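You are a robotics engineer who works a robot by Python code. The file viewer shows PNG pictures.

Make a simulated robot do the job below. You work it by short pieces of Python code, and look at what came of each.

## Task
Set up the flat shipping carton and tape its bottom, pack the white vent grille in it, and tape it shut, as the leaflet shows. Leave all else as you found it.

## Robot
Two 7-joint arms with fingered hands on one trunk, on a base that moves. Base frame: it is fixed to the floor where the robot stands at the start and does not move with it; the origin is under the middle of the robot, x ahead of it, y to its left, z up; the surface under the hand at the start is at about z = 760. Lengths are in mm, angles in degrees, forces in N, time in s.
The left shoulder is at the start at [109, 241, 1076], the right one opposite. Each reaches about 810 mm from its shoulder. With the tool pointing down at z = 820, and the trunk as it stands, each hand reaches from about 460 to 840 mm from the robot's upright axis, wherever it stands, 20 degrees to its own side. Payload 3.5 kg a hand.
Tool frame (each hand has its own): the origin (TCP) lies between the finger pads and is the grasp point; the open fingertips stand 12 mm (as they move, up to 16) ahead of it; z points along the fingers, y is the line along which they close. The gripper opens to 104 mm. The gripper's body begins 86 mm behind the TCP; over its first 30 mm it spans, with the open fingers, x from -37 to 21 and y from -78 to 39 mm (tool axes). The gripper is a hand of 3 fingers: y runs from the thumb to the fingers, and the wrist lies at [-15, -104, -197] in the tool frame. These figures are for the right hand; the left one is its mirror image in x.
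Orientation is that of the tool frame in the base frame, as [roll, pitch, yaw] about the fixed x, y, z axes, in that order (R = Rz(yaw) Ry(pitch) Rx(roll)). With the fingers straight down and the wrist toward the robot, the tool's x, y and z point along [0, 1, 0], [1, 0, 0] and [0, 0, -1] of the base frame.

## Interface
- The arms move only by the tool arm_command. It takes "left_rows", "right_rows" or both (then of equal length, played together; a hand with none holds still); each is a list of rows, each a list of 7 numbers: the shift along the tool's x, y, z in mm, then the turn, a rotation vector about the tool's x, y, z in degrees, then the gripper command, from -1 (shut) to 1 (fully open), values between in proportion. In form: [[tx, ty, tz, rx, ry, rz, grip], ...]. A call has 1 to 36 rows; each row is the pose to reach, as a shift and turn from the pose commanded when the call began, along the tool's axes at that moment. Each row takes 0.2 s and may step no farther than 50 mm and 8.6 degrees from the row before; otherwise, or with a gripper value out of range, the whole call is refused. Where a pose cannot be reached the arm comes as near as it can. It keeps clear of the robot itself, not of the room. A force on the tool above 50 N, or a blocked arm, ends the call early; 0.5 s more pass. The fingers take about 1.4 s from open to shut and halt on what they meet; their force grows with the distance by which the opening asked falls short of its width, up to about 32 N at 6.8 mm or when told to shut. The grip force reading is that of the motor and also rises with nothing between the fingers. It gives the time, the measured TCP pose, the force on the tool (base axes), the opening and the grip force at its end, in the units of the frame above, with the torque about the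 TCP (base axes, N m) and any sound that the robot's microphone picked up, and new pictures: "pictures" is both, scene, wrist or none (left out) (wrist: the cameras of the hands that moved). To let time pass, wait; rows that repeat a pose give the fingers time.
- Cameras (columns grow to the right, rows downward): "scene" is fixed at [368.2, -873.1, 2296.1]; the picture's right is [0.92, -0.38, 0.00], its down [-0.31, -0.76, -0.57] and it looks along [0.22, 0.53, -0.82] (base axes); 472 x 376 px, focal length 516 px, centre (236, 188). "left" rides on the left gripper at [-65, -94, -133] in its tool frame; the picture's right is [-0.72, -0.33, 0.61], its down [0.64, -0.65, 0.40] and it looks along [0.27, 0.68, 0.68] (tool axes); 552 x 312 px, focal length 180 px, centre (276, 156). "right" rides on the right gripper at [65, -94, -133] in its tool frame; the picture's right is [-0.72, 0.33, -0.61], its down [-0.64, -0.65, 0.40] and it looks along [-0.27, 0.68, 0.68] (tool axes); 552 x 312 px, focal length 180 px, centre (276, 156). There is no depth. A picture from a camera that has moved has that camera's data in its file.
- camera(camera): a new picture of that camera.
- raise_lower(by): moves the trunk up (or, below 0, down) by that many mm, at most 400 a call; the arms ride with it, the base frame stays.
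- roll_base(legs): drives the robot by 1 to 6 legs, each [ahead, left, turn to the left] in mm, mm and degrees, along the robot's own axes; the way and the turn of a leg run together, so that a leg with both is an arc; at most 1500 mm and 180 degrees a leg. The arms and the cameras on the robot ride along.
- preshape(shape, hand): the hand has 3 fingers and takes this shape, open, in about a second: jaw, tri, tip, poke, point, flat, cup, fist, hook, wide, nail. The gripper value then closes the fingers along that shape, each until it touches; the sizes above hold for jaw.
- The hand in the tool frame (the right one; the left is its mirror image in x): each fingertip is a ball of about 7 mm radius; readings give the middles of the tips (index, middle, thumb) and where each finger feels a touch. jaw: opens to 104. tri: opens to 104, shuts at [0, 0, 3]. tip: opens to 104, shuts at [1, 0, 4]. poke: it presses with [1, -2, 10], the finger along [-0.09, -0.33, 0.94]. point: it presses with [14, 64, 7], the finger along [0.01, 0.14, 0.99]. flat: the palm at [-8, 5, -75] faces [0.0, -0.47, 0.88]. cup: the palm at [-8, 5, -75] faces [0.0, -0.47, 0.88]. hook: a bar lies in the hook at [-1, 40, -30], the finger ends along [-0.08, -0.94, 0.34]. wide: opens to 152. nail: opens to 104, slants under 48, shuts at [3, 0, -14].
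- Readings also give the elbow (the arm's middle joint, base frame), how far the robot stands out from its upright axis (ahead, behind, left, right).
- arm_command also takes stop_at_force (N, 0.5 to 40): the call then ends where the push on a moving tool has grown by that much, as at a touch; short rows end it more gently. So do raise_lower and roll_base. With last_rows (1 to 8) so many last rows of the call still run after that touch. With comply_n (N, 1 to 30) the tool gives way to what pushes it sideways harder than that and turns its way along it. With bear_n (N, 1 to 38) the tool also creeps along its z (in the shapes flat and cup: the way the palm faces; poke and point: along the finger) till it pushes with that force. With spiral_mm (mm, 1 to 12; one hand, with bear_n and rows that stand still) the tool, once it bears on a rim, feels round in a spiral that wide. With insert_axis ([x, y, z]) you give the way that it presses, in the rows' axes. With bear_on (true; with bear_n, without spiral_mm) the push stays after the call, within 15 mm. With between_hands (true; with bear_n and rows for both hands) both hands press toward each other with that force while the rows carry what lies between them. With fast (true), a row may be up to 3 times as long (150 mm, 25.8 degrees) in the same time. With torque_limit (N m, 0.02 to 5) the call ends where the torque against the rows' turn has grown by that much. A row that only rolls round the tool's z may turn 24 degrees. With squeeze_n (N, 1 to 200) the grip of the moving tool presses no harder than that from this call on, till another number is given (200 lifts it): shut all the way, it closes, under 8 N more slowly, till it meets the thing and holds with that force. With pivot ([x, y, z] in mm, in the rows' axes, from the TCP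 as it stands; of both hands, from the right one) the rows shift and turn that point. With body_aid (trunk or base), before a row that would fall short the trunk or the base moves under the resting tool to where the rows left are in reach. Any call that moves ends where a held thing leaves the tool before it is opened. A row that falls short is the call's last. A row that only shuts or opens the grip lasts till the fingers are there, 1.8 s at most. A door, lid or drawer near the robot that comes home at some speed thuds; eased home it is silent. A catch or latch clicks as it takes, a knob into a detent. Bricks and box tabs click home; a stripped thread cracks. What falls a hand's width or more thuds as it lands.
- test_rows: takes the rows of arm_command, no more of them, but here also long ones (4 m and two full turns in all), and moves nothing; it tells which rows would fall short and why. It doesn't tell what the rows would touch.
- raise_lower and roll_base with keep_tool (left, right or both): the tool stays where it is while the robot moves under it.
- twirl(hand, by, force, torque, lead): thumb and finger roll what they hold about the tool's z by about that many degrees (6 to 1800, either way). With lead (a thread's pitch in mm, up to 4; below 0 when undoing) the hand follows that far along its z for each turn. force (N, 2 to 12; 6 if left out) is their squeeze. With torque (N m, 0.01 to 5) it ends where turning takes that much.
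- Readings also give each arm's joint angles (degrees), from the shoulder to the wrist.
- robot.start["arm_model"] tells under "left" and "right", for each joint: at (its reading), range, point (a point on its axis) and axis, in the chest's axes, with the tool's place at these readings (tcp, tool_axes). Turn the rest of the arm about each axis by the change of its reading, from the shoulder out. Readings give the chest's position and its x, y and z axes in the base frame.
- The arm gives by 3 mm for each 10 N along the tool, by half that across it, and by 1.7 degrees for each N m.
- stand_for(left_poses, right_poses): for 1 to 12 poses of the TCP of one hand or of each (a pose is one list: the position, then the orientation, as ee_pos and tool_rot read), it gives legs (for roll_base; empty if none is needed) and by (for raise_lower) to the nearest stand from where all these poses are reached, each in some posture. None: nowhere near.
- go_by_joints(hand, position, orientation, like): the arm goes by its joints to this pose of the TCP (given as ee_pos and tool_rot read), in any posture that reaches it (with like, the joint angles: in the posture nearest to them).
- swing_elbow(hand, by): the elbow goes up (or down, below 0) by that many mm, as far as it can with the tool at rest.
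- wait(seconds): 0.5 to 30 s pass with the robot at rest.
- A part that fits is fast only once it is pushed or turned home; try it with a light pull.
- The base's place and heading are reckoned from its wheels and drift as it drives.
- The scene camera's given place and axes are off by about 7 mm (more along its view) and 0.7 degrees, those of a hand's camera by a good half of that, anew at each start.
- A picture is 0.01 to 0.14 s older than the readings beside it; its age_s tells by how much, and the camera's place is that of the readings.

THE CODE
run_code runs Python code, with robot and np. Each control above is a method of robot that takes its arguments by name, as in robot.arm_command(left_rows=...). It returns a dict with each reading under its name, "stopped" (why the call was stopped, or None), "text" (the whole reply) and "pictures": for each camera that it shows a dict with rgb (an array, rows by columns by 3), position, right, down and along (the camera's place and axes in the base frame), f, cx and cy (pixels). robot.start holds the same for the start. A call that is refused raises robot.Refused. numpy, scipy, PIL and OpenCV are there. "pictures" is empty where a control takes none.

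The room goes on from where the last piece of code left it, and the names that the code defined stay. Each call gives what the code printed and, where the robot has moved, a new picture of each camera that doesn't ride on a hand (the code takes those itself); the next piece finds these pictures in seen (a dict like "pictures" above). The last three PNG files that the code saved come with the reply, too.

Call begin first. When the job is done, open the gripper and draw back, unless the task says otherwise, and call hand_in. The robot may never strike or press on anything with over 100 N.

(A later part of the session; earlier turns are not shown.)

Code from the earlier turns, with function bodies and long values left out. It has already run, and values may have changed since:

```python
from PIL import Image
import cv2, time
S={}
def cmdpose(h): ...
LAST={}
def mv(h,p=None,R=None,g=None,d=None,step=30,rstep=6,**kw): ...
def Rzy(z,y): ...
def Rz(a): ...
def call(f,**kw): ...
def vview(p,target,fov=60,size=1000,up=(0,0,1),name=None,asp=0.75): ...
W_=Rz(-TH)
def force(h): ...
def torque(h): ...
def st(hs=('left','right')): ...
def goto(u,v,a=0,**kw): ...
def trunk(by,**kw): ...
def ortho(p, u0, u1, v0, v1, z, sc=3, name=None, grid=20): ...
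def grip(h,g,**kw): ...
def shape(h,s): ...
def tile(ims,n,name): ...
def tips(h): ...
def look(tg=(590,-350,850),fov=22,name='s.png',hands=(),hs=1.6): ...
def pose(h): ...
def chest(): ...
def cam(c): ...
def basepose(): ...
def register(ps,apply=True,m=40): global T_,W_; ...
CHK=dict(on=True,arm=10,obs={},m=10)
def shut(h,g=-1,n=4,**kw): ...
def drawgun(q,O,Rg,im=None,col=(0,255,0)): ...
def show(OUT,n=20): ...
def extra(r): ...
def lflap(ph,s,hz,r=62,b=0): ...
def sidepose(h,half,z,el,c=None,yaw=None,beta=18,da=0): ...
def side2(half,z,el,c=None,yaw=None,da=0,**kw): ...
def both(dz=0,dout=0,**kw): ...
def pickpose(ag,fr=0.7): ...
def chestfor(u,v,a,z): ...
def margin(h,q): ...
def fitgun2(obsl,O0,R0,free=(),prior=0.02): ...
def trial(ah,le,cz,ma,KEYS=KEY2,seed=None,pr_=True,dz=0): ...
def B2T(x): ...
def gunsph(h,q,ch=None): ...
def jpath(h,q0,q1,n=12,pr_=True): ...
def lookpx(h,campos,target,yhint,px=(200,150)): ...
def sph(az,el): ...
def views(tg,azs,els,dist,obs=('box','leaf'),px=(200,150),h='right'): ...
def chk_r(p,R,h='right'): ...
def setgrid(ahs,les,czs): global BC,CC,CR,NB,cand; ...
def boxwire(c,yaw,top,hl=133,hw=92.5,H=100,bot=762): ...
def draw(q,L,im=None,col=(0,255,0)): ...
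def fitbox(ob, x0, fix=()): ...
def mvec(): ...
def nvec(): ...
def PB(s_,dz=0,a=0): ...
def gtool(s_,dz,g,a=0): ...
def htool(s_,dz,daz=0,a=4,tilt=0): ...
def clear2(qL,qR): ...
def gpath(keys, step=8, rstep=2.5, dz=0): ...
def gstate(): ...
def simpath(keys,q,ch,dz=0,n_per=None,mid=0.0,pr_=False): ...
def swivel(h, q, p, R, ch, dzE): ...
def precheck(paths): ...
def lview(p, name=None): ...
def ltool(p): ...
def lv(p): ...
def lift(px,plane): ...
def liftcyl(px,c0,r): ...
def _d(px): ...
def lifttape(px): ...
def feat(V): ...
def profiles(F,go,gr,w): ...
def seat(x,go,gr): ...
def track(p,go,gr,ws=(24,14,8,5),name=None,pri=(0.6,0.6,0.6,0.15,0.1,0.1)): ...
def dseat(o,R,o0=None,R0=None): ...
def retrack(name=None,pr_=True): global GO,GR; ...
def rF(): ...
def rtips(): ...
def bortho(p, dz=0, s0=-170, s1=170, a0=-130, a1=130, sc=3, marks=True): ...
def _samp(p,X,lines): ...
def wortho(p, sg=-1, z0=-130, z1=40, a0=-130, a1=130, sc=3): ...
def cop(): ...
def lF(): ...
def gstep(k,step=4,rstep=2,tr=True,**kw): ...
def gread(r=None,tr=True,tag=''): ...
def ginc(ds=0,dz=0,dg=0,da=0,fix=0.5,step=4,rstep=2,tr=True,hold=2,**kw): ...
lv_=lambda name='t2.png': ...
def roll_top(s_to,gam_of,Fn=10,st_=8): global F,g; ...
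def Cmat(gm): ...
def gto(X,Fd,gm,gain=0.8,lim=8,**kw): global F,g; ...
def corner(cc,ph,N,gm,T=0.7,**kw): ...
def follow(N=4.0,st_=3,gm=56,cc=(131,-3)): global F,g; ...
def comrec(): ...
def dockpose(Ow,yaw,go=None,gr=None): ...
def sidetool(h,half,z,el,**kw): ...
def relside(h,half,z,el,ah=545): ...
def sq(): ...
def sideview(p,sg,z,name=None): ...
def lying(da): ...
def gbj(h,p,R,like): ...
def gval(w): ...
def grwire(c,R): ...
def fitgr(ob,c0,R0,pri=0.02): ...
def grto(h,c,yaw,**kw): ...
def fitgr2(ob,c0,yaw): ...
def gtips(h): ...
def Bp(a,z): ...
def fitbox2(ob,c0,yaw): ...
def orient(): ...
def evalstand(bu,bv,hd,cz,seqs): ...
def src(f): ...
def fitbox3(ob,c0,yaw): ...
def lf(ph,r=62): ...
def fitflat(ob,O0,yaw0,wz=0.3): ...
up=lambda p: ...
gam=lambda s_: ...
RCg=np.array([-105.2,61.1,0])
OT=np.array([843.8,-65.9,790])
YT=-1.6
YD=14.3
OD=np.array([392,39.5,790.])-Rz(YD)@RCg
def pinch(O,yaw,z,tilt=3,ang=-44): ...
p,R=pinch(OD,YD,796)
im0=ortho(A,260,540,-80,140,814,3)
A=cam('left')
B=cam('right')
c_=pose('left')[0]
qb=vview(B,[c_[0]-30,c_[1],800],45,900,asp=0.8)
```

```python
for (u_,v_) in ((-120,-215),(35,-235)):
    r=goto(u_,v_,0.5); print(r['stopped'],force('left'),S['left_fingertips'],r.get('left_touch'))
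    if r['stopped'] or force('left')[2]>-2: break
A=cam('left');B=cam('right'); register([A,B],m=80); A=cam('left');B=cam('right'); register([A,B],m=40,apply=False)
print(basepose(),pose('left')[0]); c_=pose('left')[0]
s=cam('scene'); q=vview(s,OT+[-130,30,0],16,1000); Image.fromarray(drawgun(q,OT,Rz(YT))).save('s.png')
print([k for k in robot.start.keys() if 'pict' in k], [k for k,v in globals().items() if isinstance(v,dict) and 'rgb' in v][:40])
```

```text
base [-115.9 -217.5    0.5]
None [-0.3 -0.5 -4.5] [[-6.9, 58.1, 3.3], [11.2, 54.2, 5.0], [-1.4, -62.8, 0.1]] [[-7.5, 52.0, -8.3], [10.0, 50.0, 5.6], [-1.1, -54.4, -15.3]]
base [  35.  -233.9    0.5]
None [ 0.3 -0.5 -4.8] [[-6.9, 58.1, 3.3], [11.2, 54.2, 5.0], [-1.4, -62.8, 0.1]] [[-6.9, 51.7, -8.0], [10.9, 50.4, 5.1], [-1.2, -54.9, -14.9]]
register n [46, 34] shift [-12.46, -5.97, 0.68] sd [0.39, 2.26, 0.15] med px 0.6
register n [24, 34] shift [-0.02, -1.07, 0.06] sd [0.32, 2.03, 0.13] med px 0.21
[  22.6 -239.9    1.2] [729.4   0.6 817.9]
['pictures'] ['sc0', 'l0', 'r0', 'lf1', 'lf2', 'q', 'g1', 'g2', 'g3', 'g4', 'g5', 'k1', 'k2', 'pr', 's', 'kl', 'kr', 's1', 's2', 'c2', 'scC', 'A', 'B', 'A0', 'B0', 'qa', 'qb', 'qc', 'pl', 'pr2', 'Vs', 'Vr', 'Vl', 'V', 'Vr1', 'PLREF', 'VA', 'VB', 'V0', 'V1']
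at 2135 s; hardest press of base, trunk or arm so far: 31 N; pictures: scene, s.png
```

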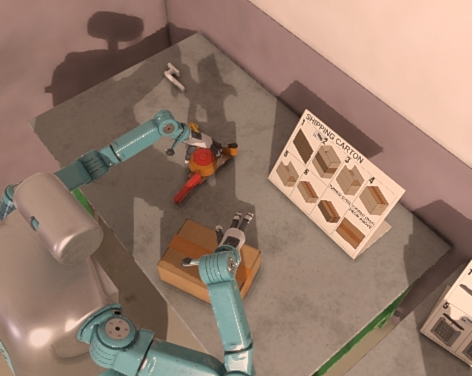

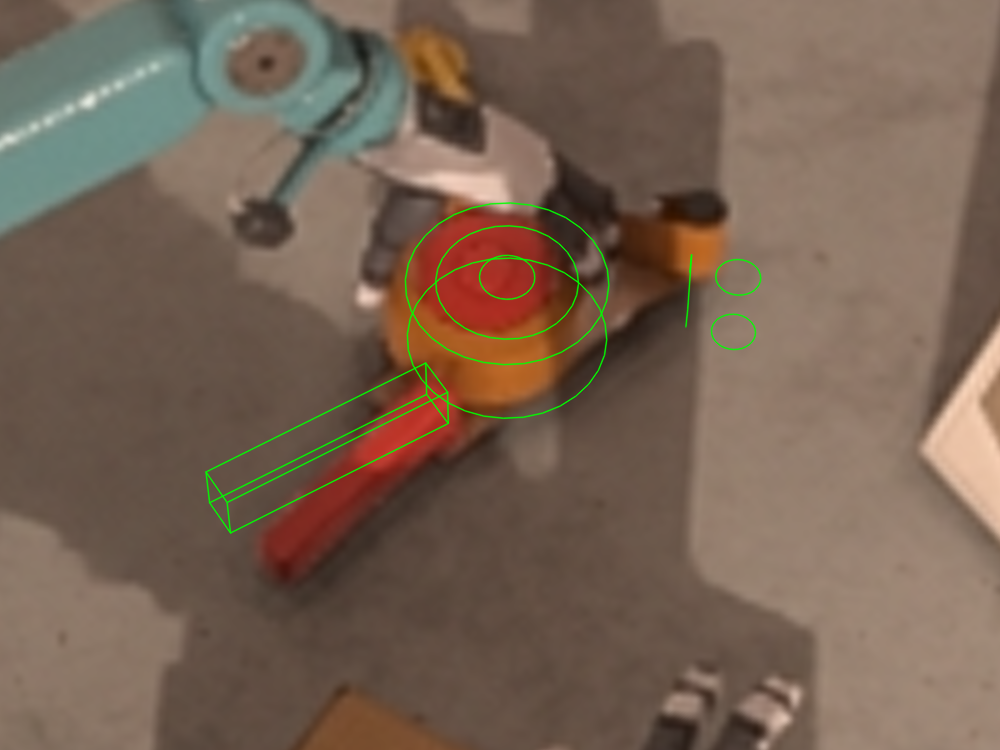

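```python
p,R=cmdpose('left'); mv('left',p+[13,-1,0],Rz(-16.5)@R,step=4,rstep=2,quiet=True,stop_at_force=4); print(force('left'))
for i in range(12):
    mv('left',d=[0,0,-2.5],step=2.5,quiet=True); call('wait',seconds=0.5); F=W_@np.array(S['left_mean force']); print(np.round(pose('left')[0],1),np.round(F,1),np.round(torque('left'),2).tolist())
    if F[2]>0: break
s=cam('scene'); s0=dict(s); s0['rgb']=robot.start['pictures']['scene']['rgb']
tile([drawgun(vview(x,OT+[-130,30,0],16,900),OT,Rz(YT)) for x in(s0,s)],2,'s.png')
```

```text
[-0.5 -1.2 -4.5]
[742.2   0.7 815.5] [ 0.2 -0.1 -4.2] [0.06, -0.07, -0.02]
[741.4   1.3 813.9] [-0.2  0.3 -3.7] [0.0, -0.03, 0.0]
[743.4  -0.2 809.4] [ 0.3  0.2 -2.8] [-0.03, -0.0, -0.01]
[742.3   0.  808.7] [-0.1  0.3 -2.7] [-0.06, 0.07, 0.0]
[741.9   0.3 807.8] [ 0.4  0.3 -1.5] [-0.06, 0.15, 0.05]
[740.7   0.9 803.9] [ 0.7  0.6 -0.5] [-0.07, 0.13, -0.01]
[741.9   1.4 801.4] [1.2 1.3 0.9] [-0.16, 0.17, -0.05]
at 2144 s; hardest press of base, trunk or arm so far: 31 N; pictures: scene, s.png
```

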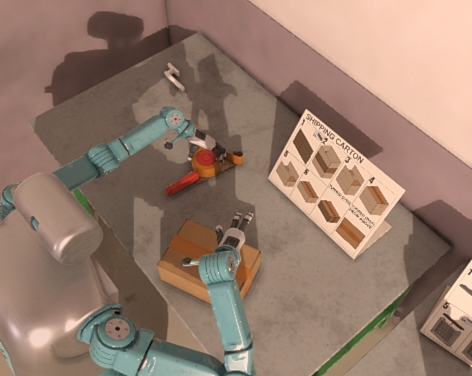

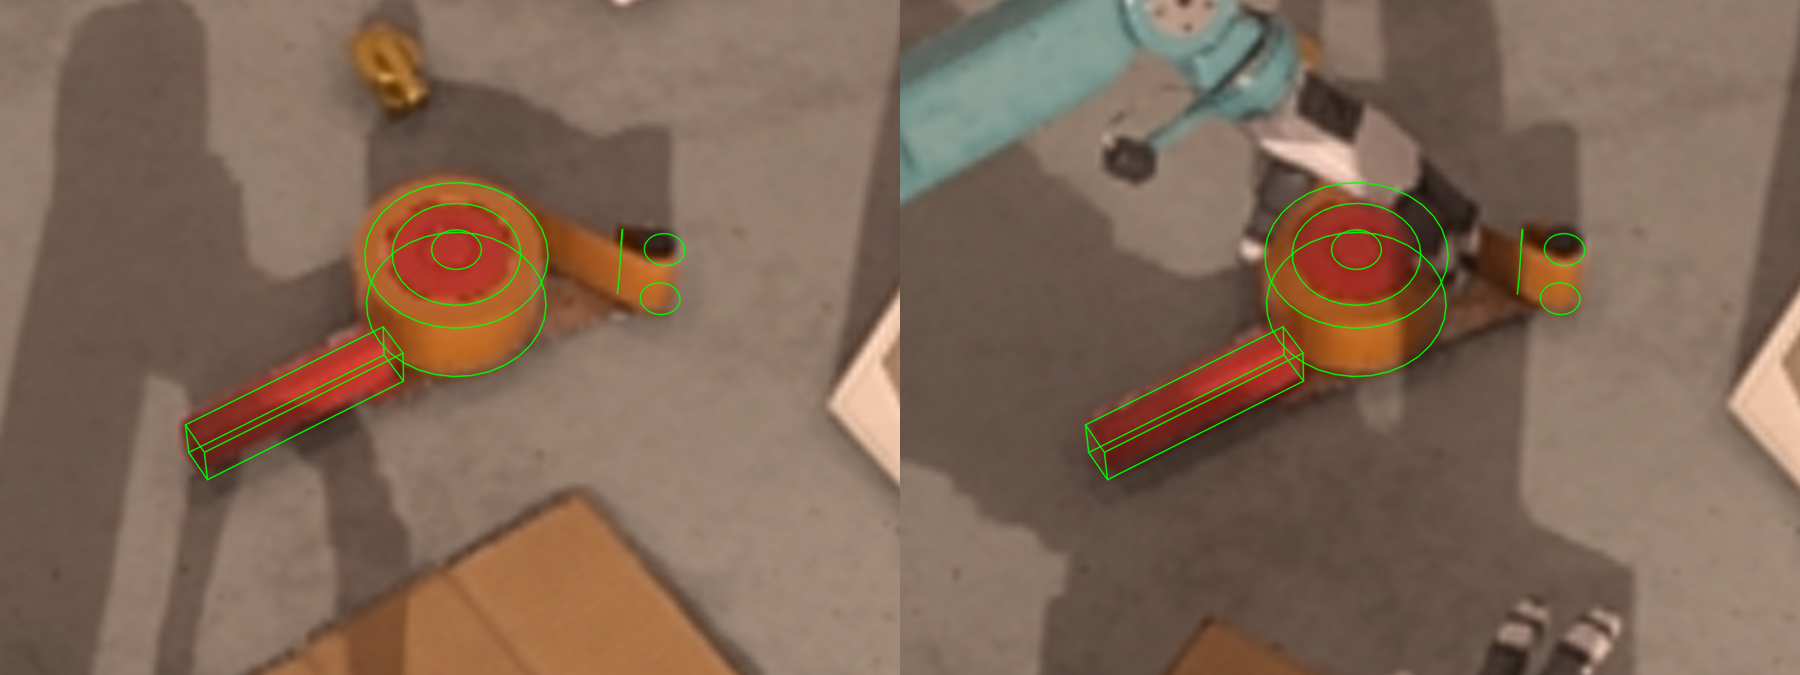

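```python
grip('left',0.45); call('wait',seconds=0.6); print(S['left_fingertips'],force('left')); grip('left',0.66); call('wait',seconds=0.6); print(S['left_fingertips'],force('left'),LAST['r'].get('left_touch'))
mv('left',d=[0,0,40],step=4,quiet=True,stop_at_force=3); print(force('left'))
mv('left',d=[-30,0,130],step=15,quiet=True)
A=cam('left');B=cam('right')
goto(-230,-235,0)
s=cam('scene'); s0=dict(s); s0['rgb']=robot.start['pictures']['scene']['rgb']
f2=lambda x: cv2.resize(np.asarray(x).astype(np.uint8),None,fx=2,fy=2,interpolation=cv2.INTER_CUBIC)
tile([f2(s0['rgb']),f2(s['rgb'])],2,'t1.png')
tile([vview(x,[790,150,790],26,900)['rgb'] for x in(s0,s)],2,'s.png')
```

```text
[[-5.9, 62.6, 1.4], [11.5, 61.6, 1.8], [-0.7, -62.5, -0.7]] [-1.7  1.1  1.2]
[[-5.5, 69.8, -3.4], [10.4, 69.6, -1.8], [0.1, -69.9, -5.5]] [-0.6  0.1  0.3] None
[-0.5 -0.3  0.1]
base [-234.  -235.1   -0. ]
at 2155 s; hardest press of base, trunk or arm so far: 31 N; pictures: scene, t1.png, s.png
```

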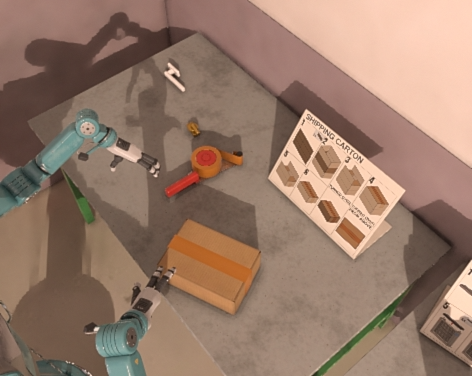

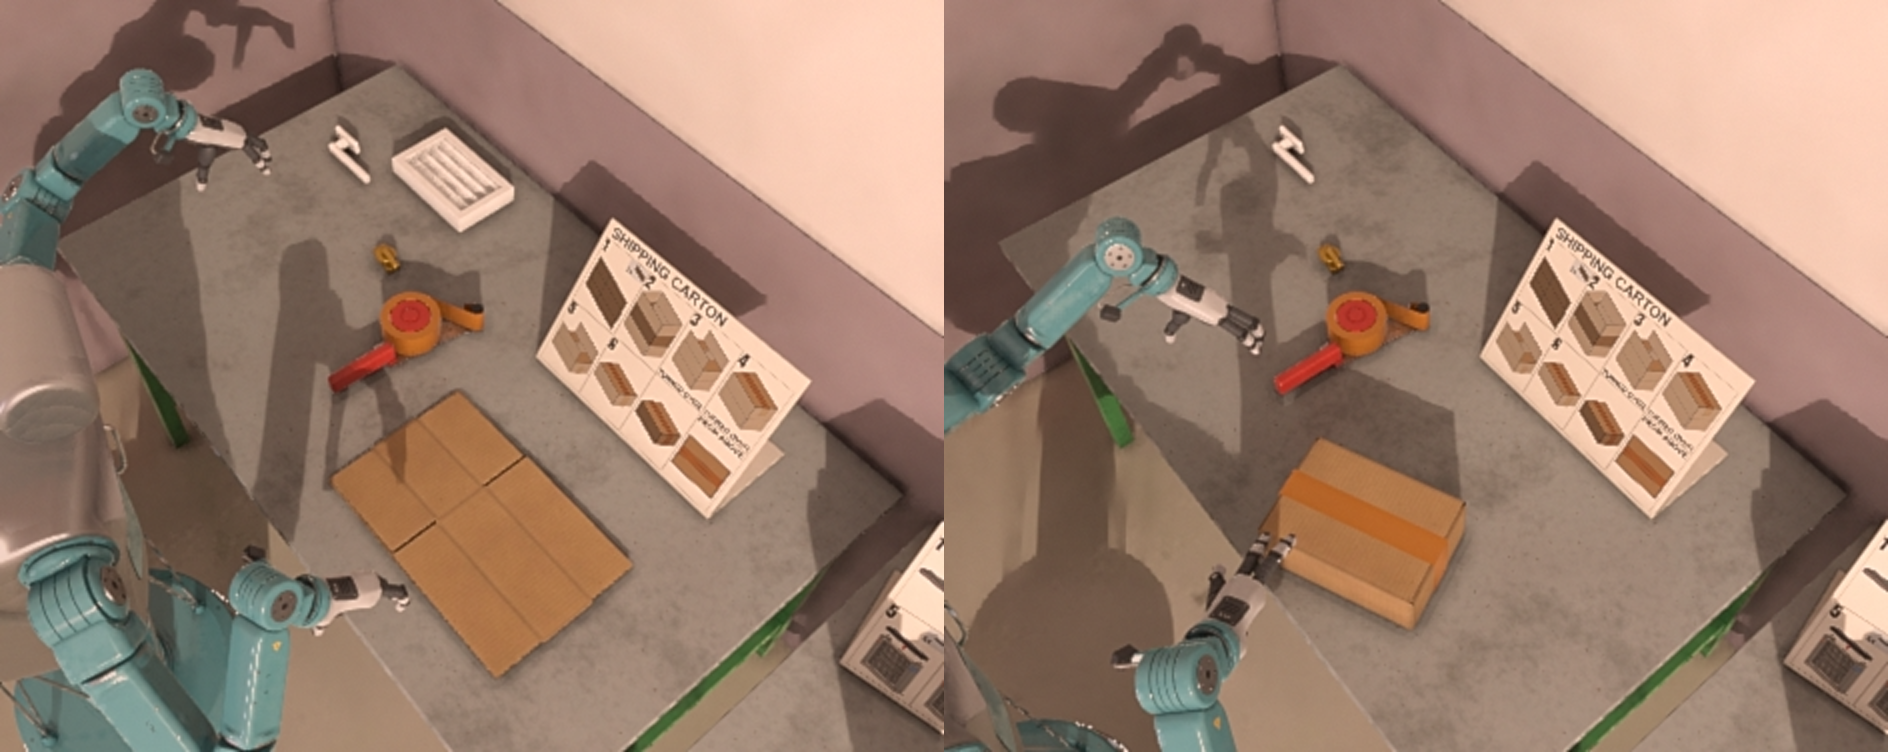

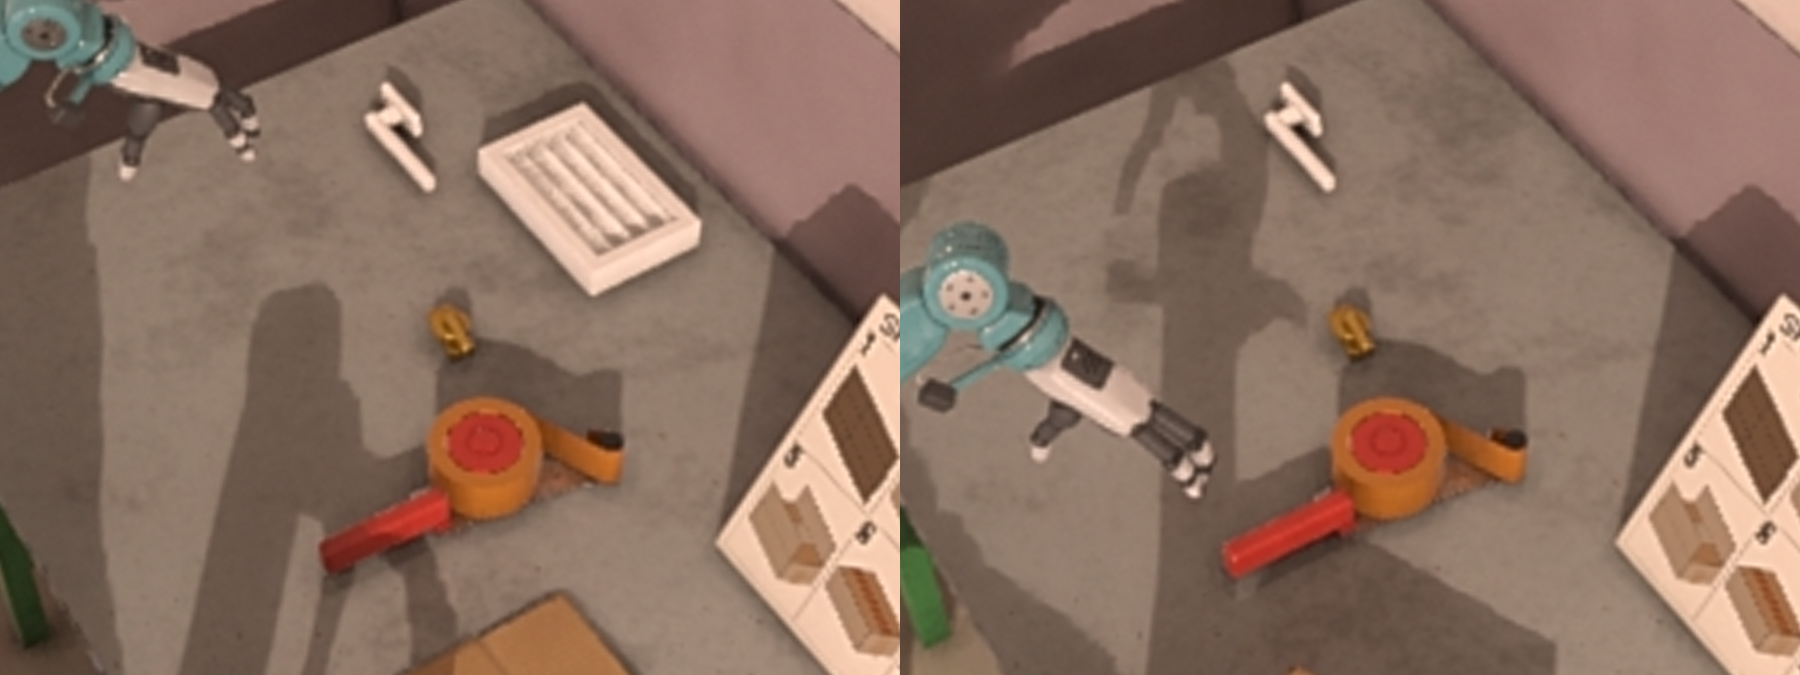

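```python
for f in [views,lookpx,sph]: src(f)
shape('left','jaw'); shape('right','jaw')
print(basepose(),chest()[0])
```

```text
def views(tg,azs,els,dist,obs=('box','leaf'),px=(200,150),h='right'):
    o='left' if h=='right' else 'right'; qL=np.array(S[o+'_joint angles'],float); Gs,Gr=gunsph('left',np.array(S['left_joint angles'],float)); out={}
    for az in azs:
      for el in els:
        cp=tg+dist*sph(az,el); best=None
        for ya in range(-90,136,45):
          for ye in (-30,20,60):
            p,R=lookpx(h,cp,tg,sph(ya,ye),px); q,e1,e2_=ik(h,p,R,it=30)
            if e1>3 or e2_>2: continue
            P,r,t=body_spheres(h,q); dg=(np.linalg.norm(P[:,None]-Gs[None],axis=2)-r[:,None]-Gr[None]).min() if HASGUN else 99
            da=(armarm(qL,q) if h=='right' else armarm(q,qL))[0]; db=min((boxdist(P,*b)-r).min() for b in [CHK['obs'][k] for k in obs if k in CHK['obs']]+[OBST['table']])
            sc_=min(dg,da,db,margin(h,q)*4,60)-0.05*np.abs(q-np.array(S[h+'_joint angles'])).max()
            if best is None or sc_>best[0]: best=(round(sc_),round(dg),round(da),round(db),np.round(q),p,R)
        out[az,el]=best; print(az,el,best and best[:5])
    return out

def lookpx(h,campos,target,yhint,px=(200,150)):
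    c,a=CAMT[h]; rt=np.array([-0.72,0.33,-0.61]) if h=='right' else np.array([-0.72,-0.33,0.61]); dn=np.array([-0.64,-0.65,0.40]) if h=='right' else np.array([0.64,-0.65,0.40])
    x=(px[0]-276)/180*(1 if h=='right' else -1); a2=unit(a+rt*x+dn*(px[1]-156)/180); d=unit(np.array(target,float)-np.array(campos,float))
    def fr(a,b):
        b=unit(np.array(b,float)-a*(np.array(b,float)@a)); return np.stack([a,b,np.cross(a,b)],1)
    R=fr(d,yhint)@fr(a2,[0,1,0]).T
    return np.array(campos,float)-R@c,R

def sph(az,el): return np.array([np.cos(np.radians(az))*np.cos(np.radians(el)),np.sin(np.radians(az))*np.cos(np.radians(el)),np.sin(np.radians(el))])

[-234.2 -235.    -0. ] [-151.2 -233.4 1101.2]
at 2157 s; hardest press of base, trunk or arm so far: 31 N; pictures: scene
```

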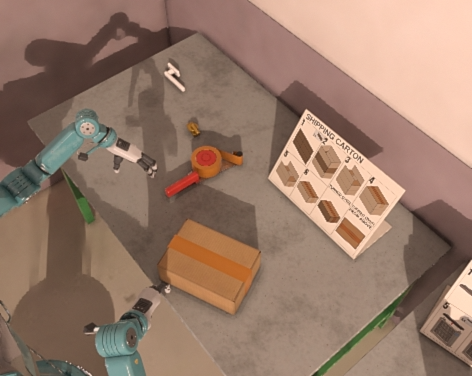

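```python
CHK['obs']['gun']=([540,-90,762],[865,60,822])
VW=views(PB(133,-40),(125,150),(15,30),230,obs=('box','leaf','gun'),px=(170,140),h='left')
```

```text
125 15 (56, 99, 259, 68, array([  47.,   20.,  -22.,   90.,   87.,  -41., -100.]))
125 30 (58, 99, 256, 68, array([ 60.,  17., -27.,  84.,  68., -52., -74.]))
150 15 (57, 99, 268, 60, array([ 35.,  17., -26., 109.,  12., -34., -18.]))
150 30 (58, 99, 201, 67, array([ 59.,  20., -43., 105.,  22., -53., -37.]))
at 2157 s; hardest press of base, trunk or arm so far: 31 N; pictures: none, as the robot has not moved
```

```python
ims=[];ws=[]
for key in ((150,30),(125,15)):
    p,R=VW[key][5:]; mv('left',p,R,step=15,rstep=4,stop_at_force=5); A=cam('left'); ims.append(vview(A,PB(133,-45),55,900)['rgb']); ws.append(wortho(A,1))
tile(ims,2,'t1.png'); tile(ws,2,'t2.png')
```

```text
left p [ 428.7 -194.6  945. ] z [0.86, 0.07, -0.5] y [0.19, -0.96, 0.19] F [-0.1 -0.3  0.9] T [0.01, 0.02, 0.02] w 94.8 gf 0.0 j [ 59  20 -43 105  22 -53 -36]
  left p [ 441.5 -157.6  928.1] z [0.84, -0.38, -0.39] y [-0.16, -0.86, 0.48] F [-0.1  0.1 -0.2] T [0.01, -0.02, 0.01] w 94.8 gf 0.0 j [  60   36  -48   90  111  -20 -106]
at 2170 s; hardest press of base, trunk or arm so far: 31 N; pictures: scene, t1.png, t2.png
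```

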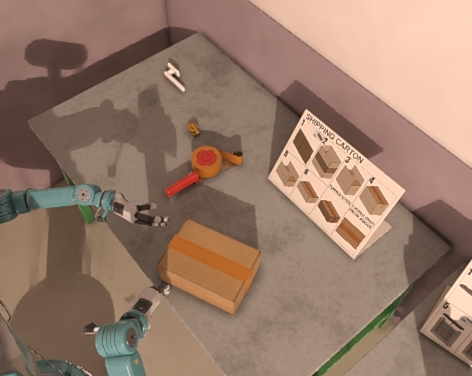

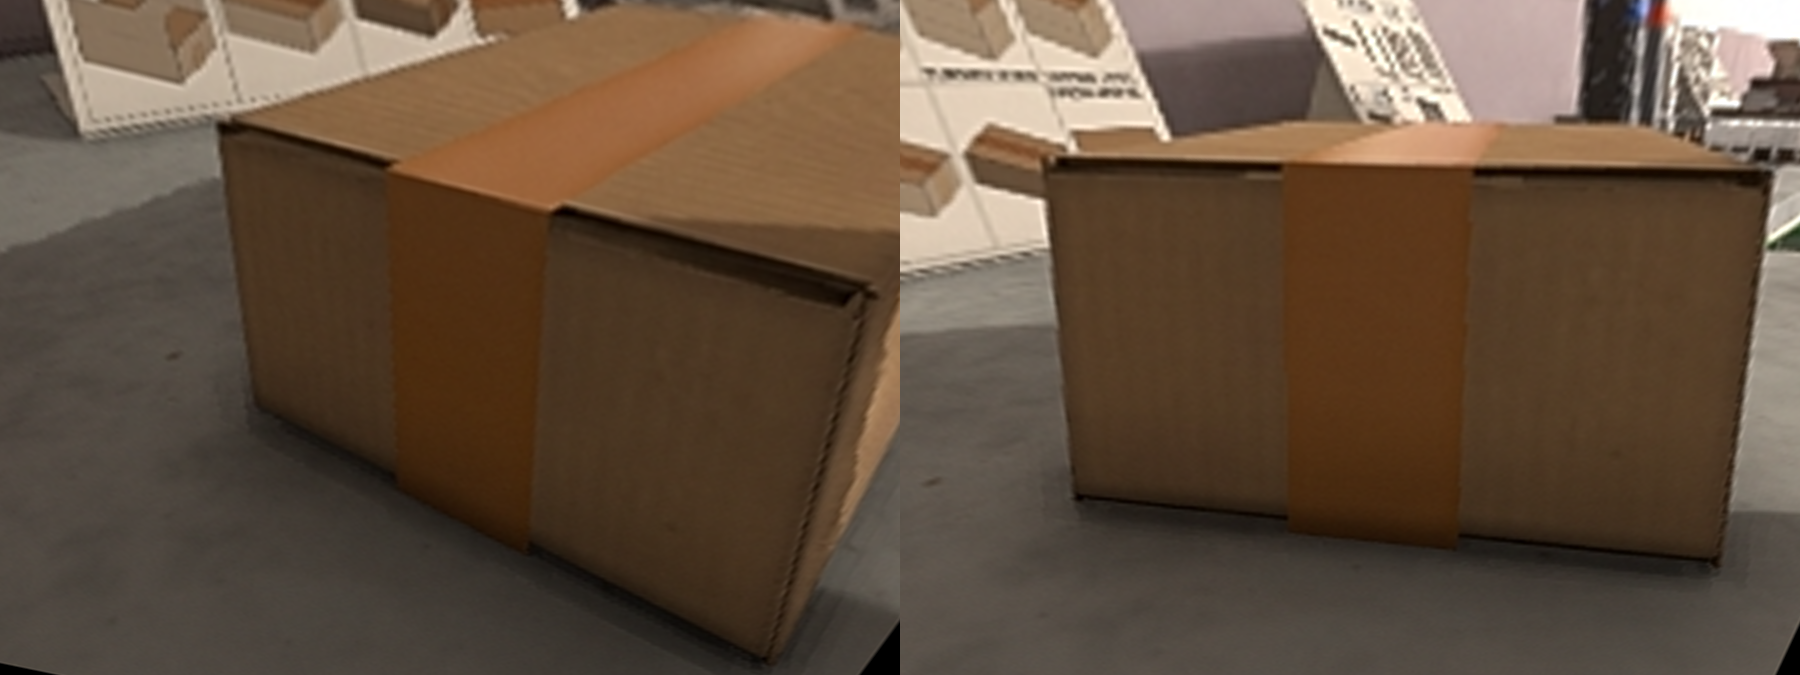

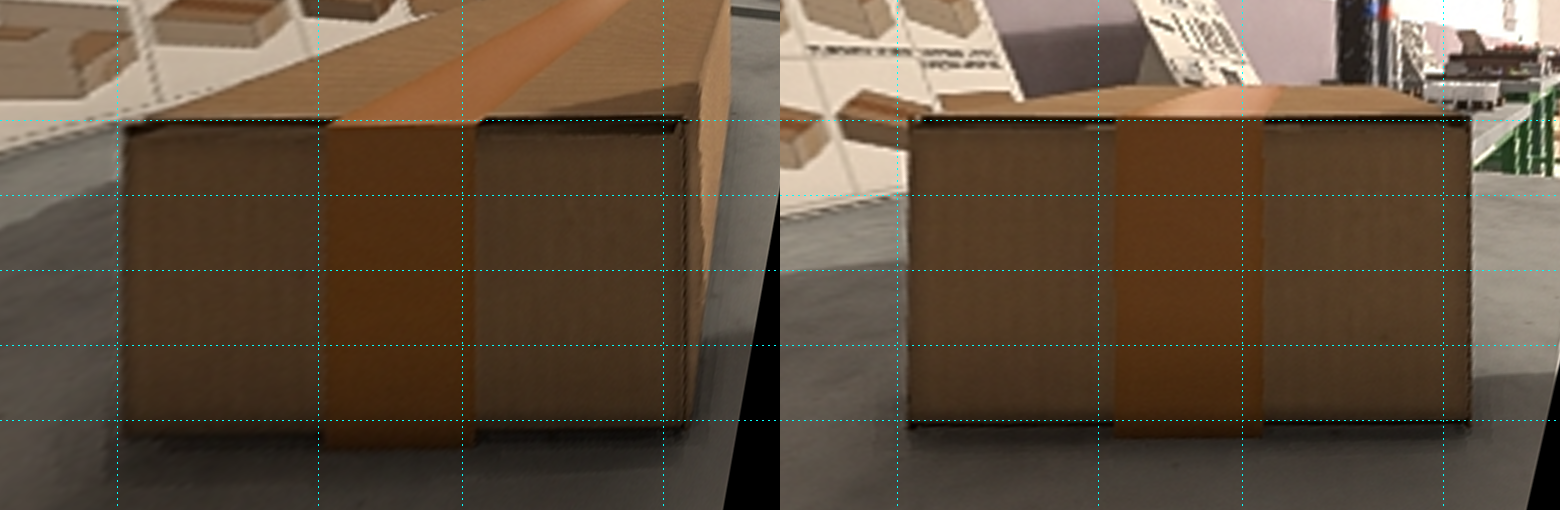

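```python
mv('left',d=[-60,80,110],step=15,quiet=True,stop_at_force=5)
trunk(100); goto(-400,-235,0); call('wait',seconds=3); st()
s=look(PB(0,-30)+[120,150,0],34)
print(S['hardest press of base, trunk or arm so far'],S.get('stops so far'))
```

```text
chest [-163.2 -240.6 1200.7] [-295.0, 459.0]
base [-402.1 -233.8    0.1]
  left p [ 212.4  -73.7 1137.5] z [0.84, -0.37, -0.39] y [-0.16, -0.87, 0.47] F [ 1.1 -0.3 -0.1] T [0.0, 0.01, 0.01] w 94.8 gf 0.0 j [ 50  38 -21 101  94 -44 -84]
  right p [  73.  -453.2 1149.1] z [0.13, 0.07, -0.99] y [0.86, 0.48, 0.15] F [-0.3  0.8 -1. ] T [0.0, 0.02, 0.0] w 101.6 gf 0.1 j [ 73  53 -30 122  74 -92  26]
31 N 5, the hardest at 54 N
at 2185 s; hardest press of base, trunk or arm so far: 31 N; pictures: scene, s.png
```

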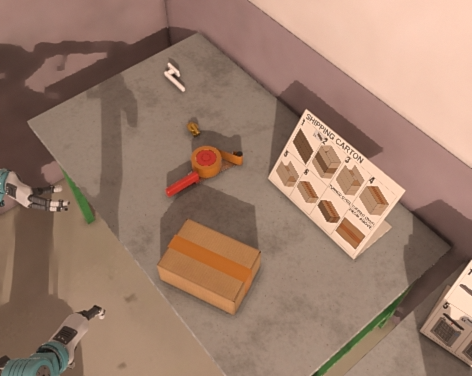

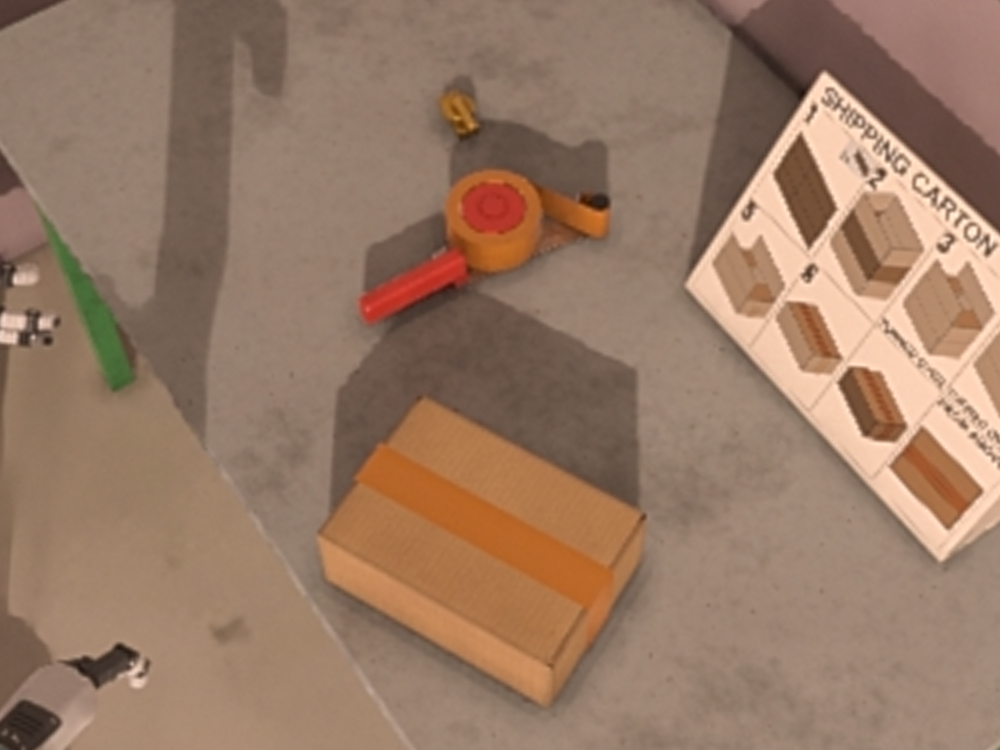

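Request:
hand_in()

```text
Handed in.
```

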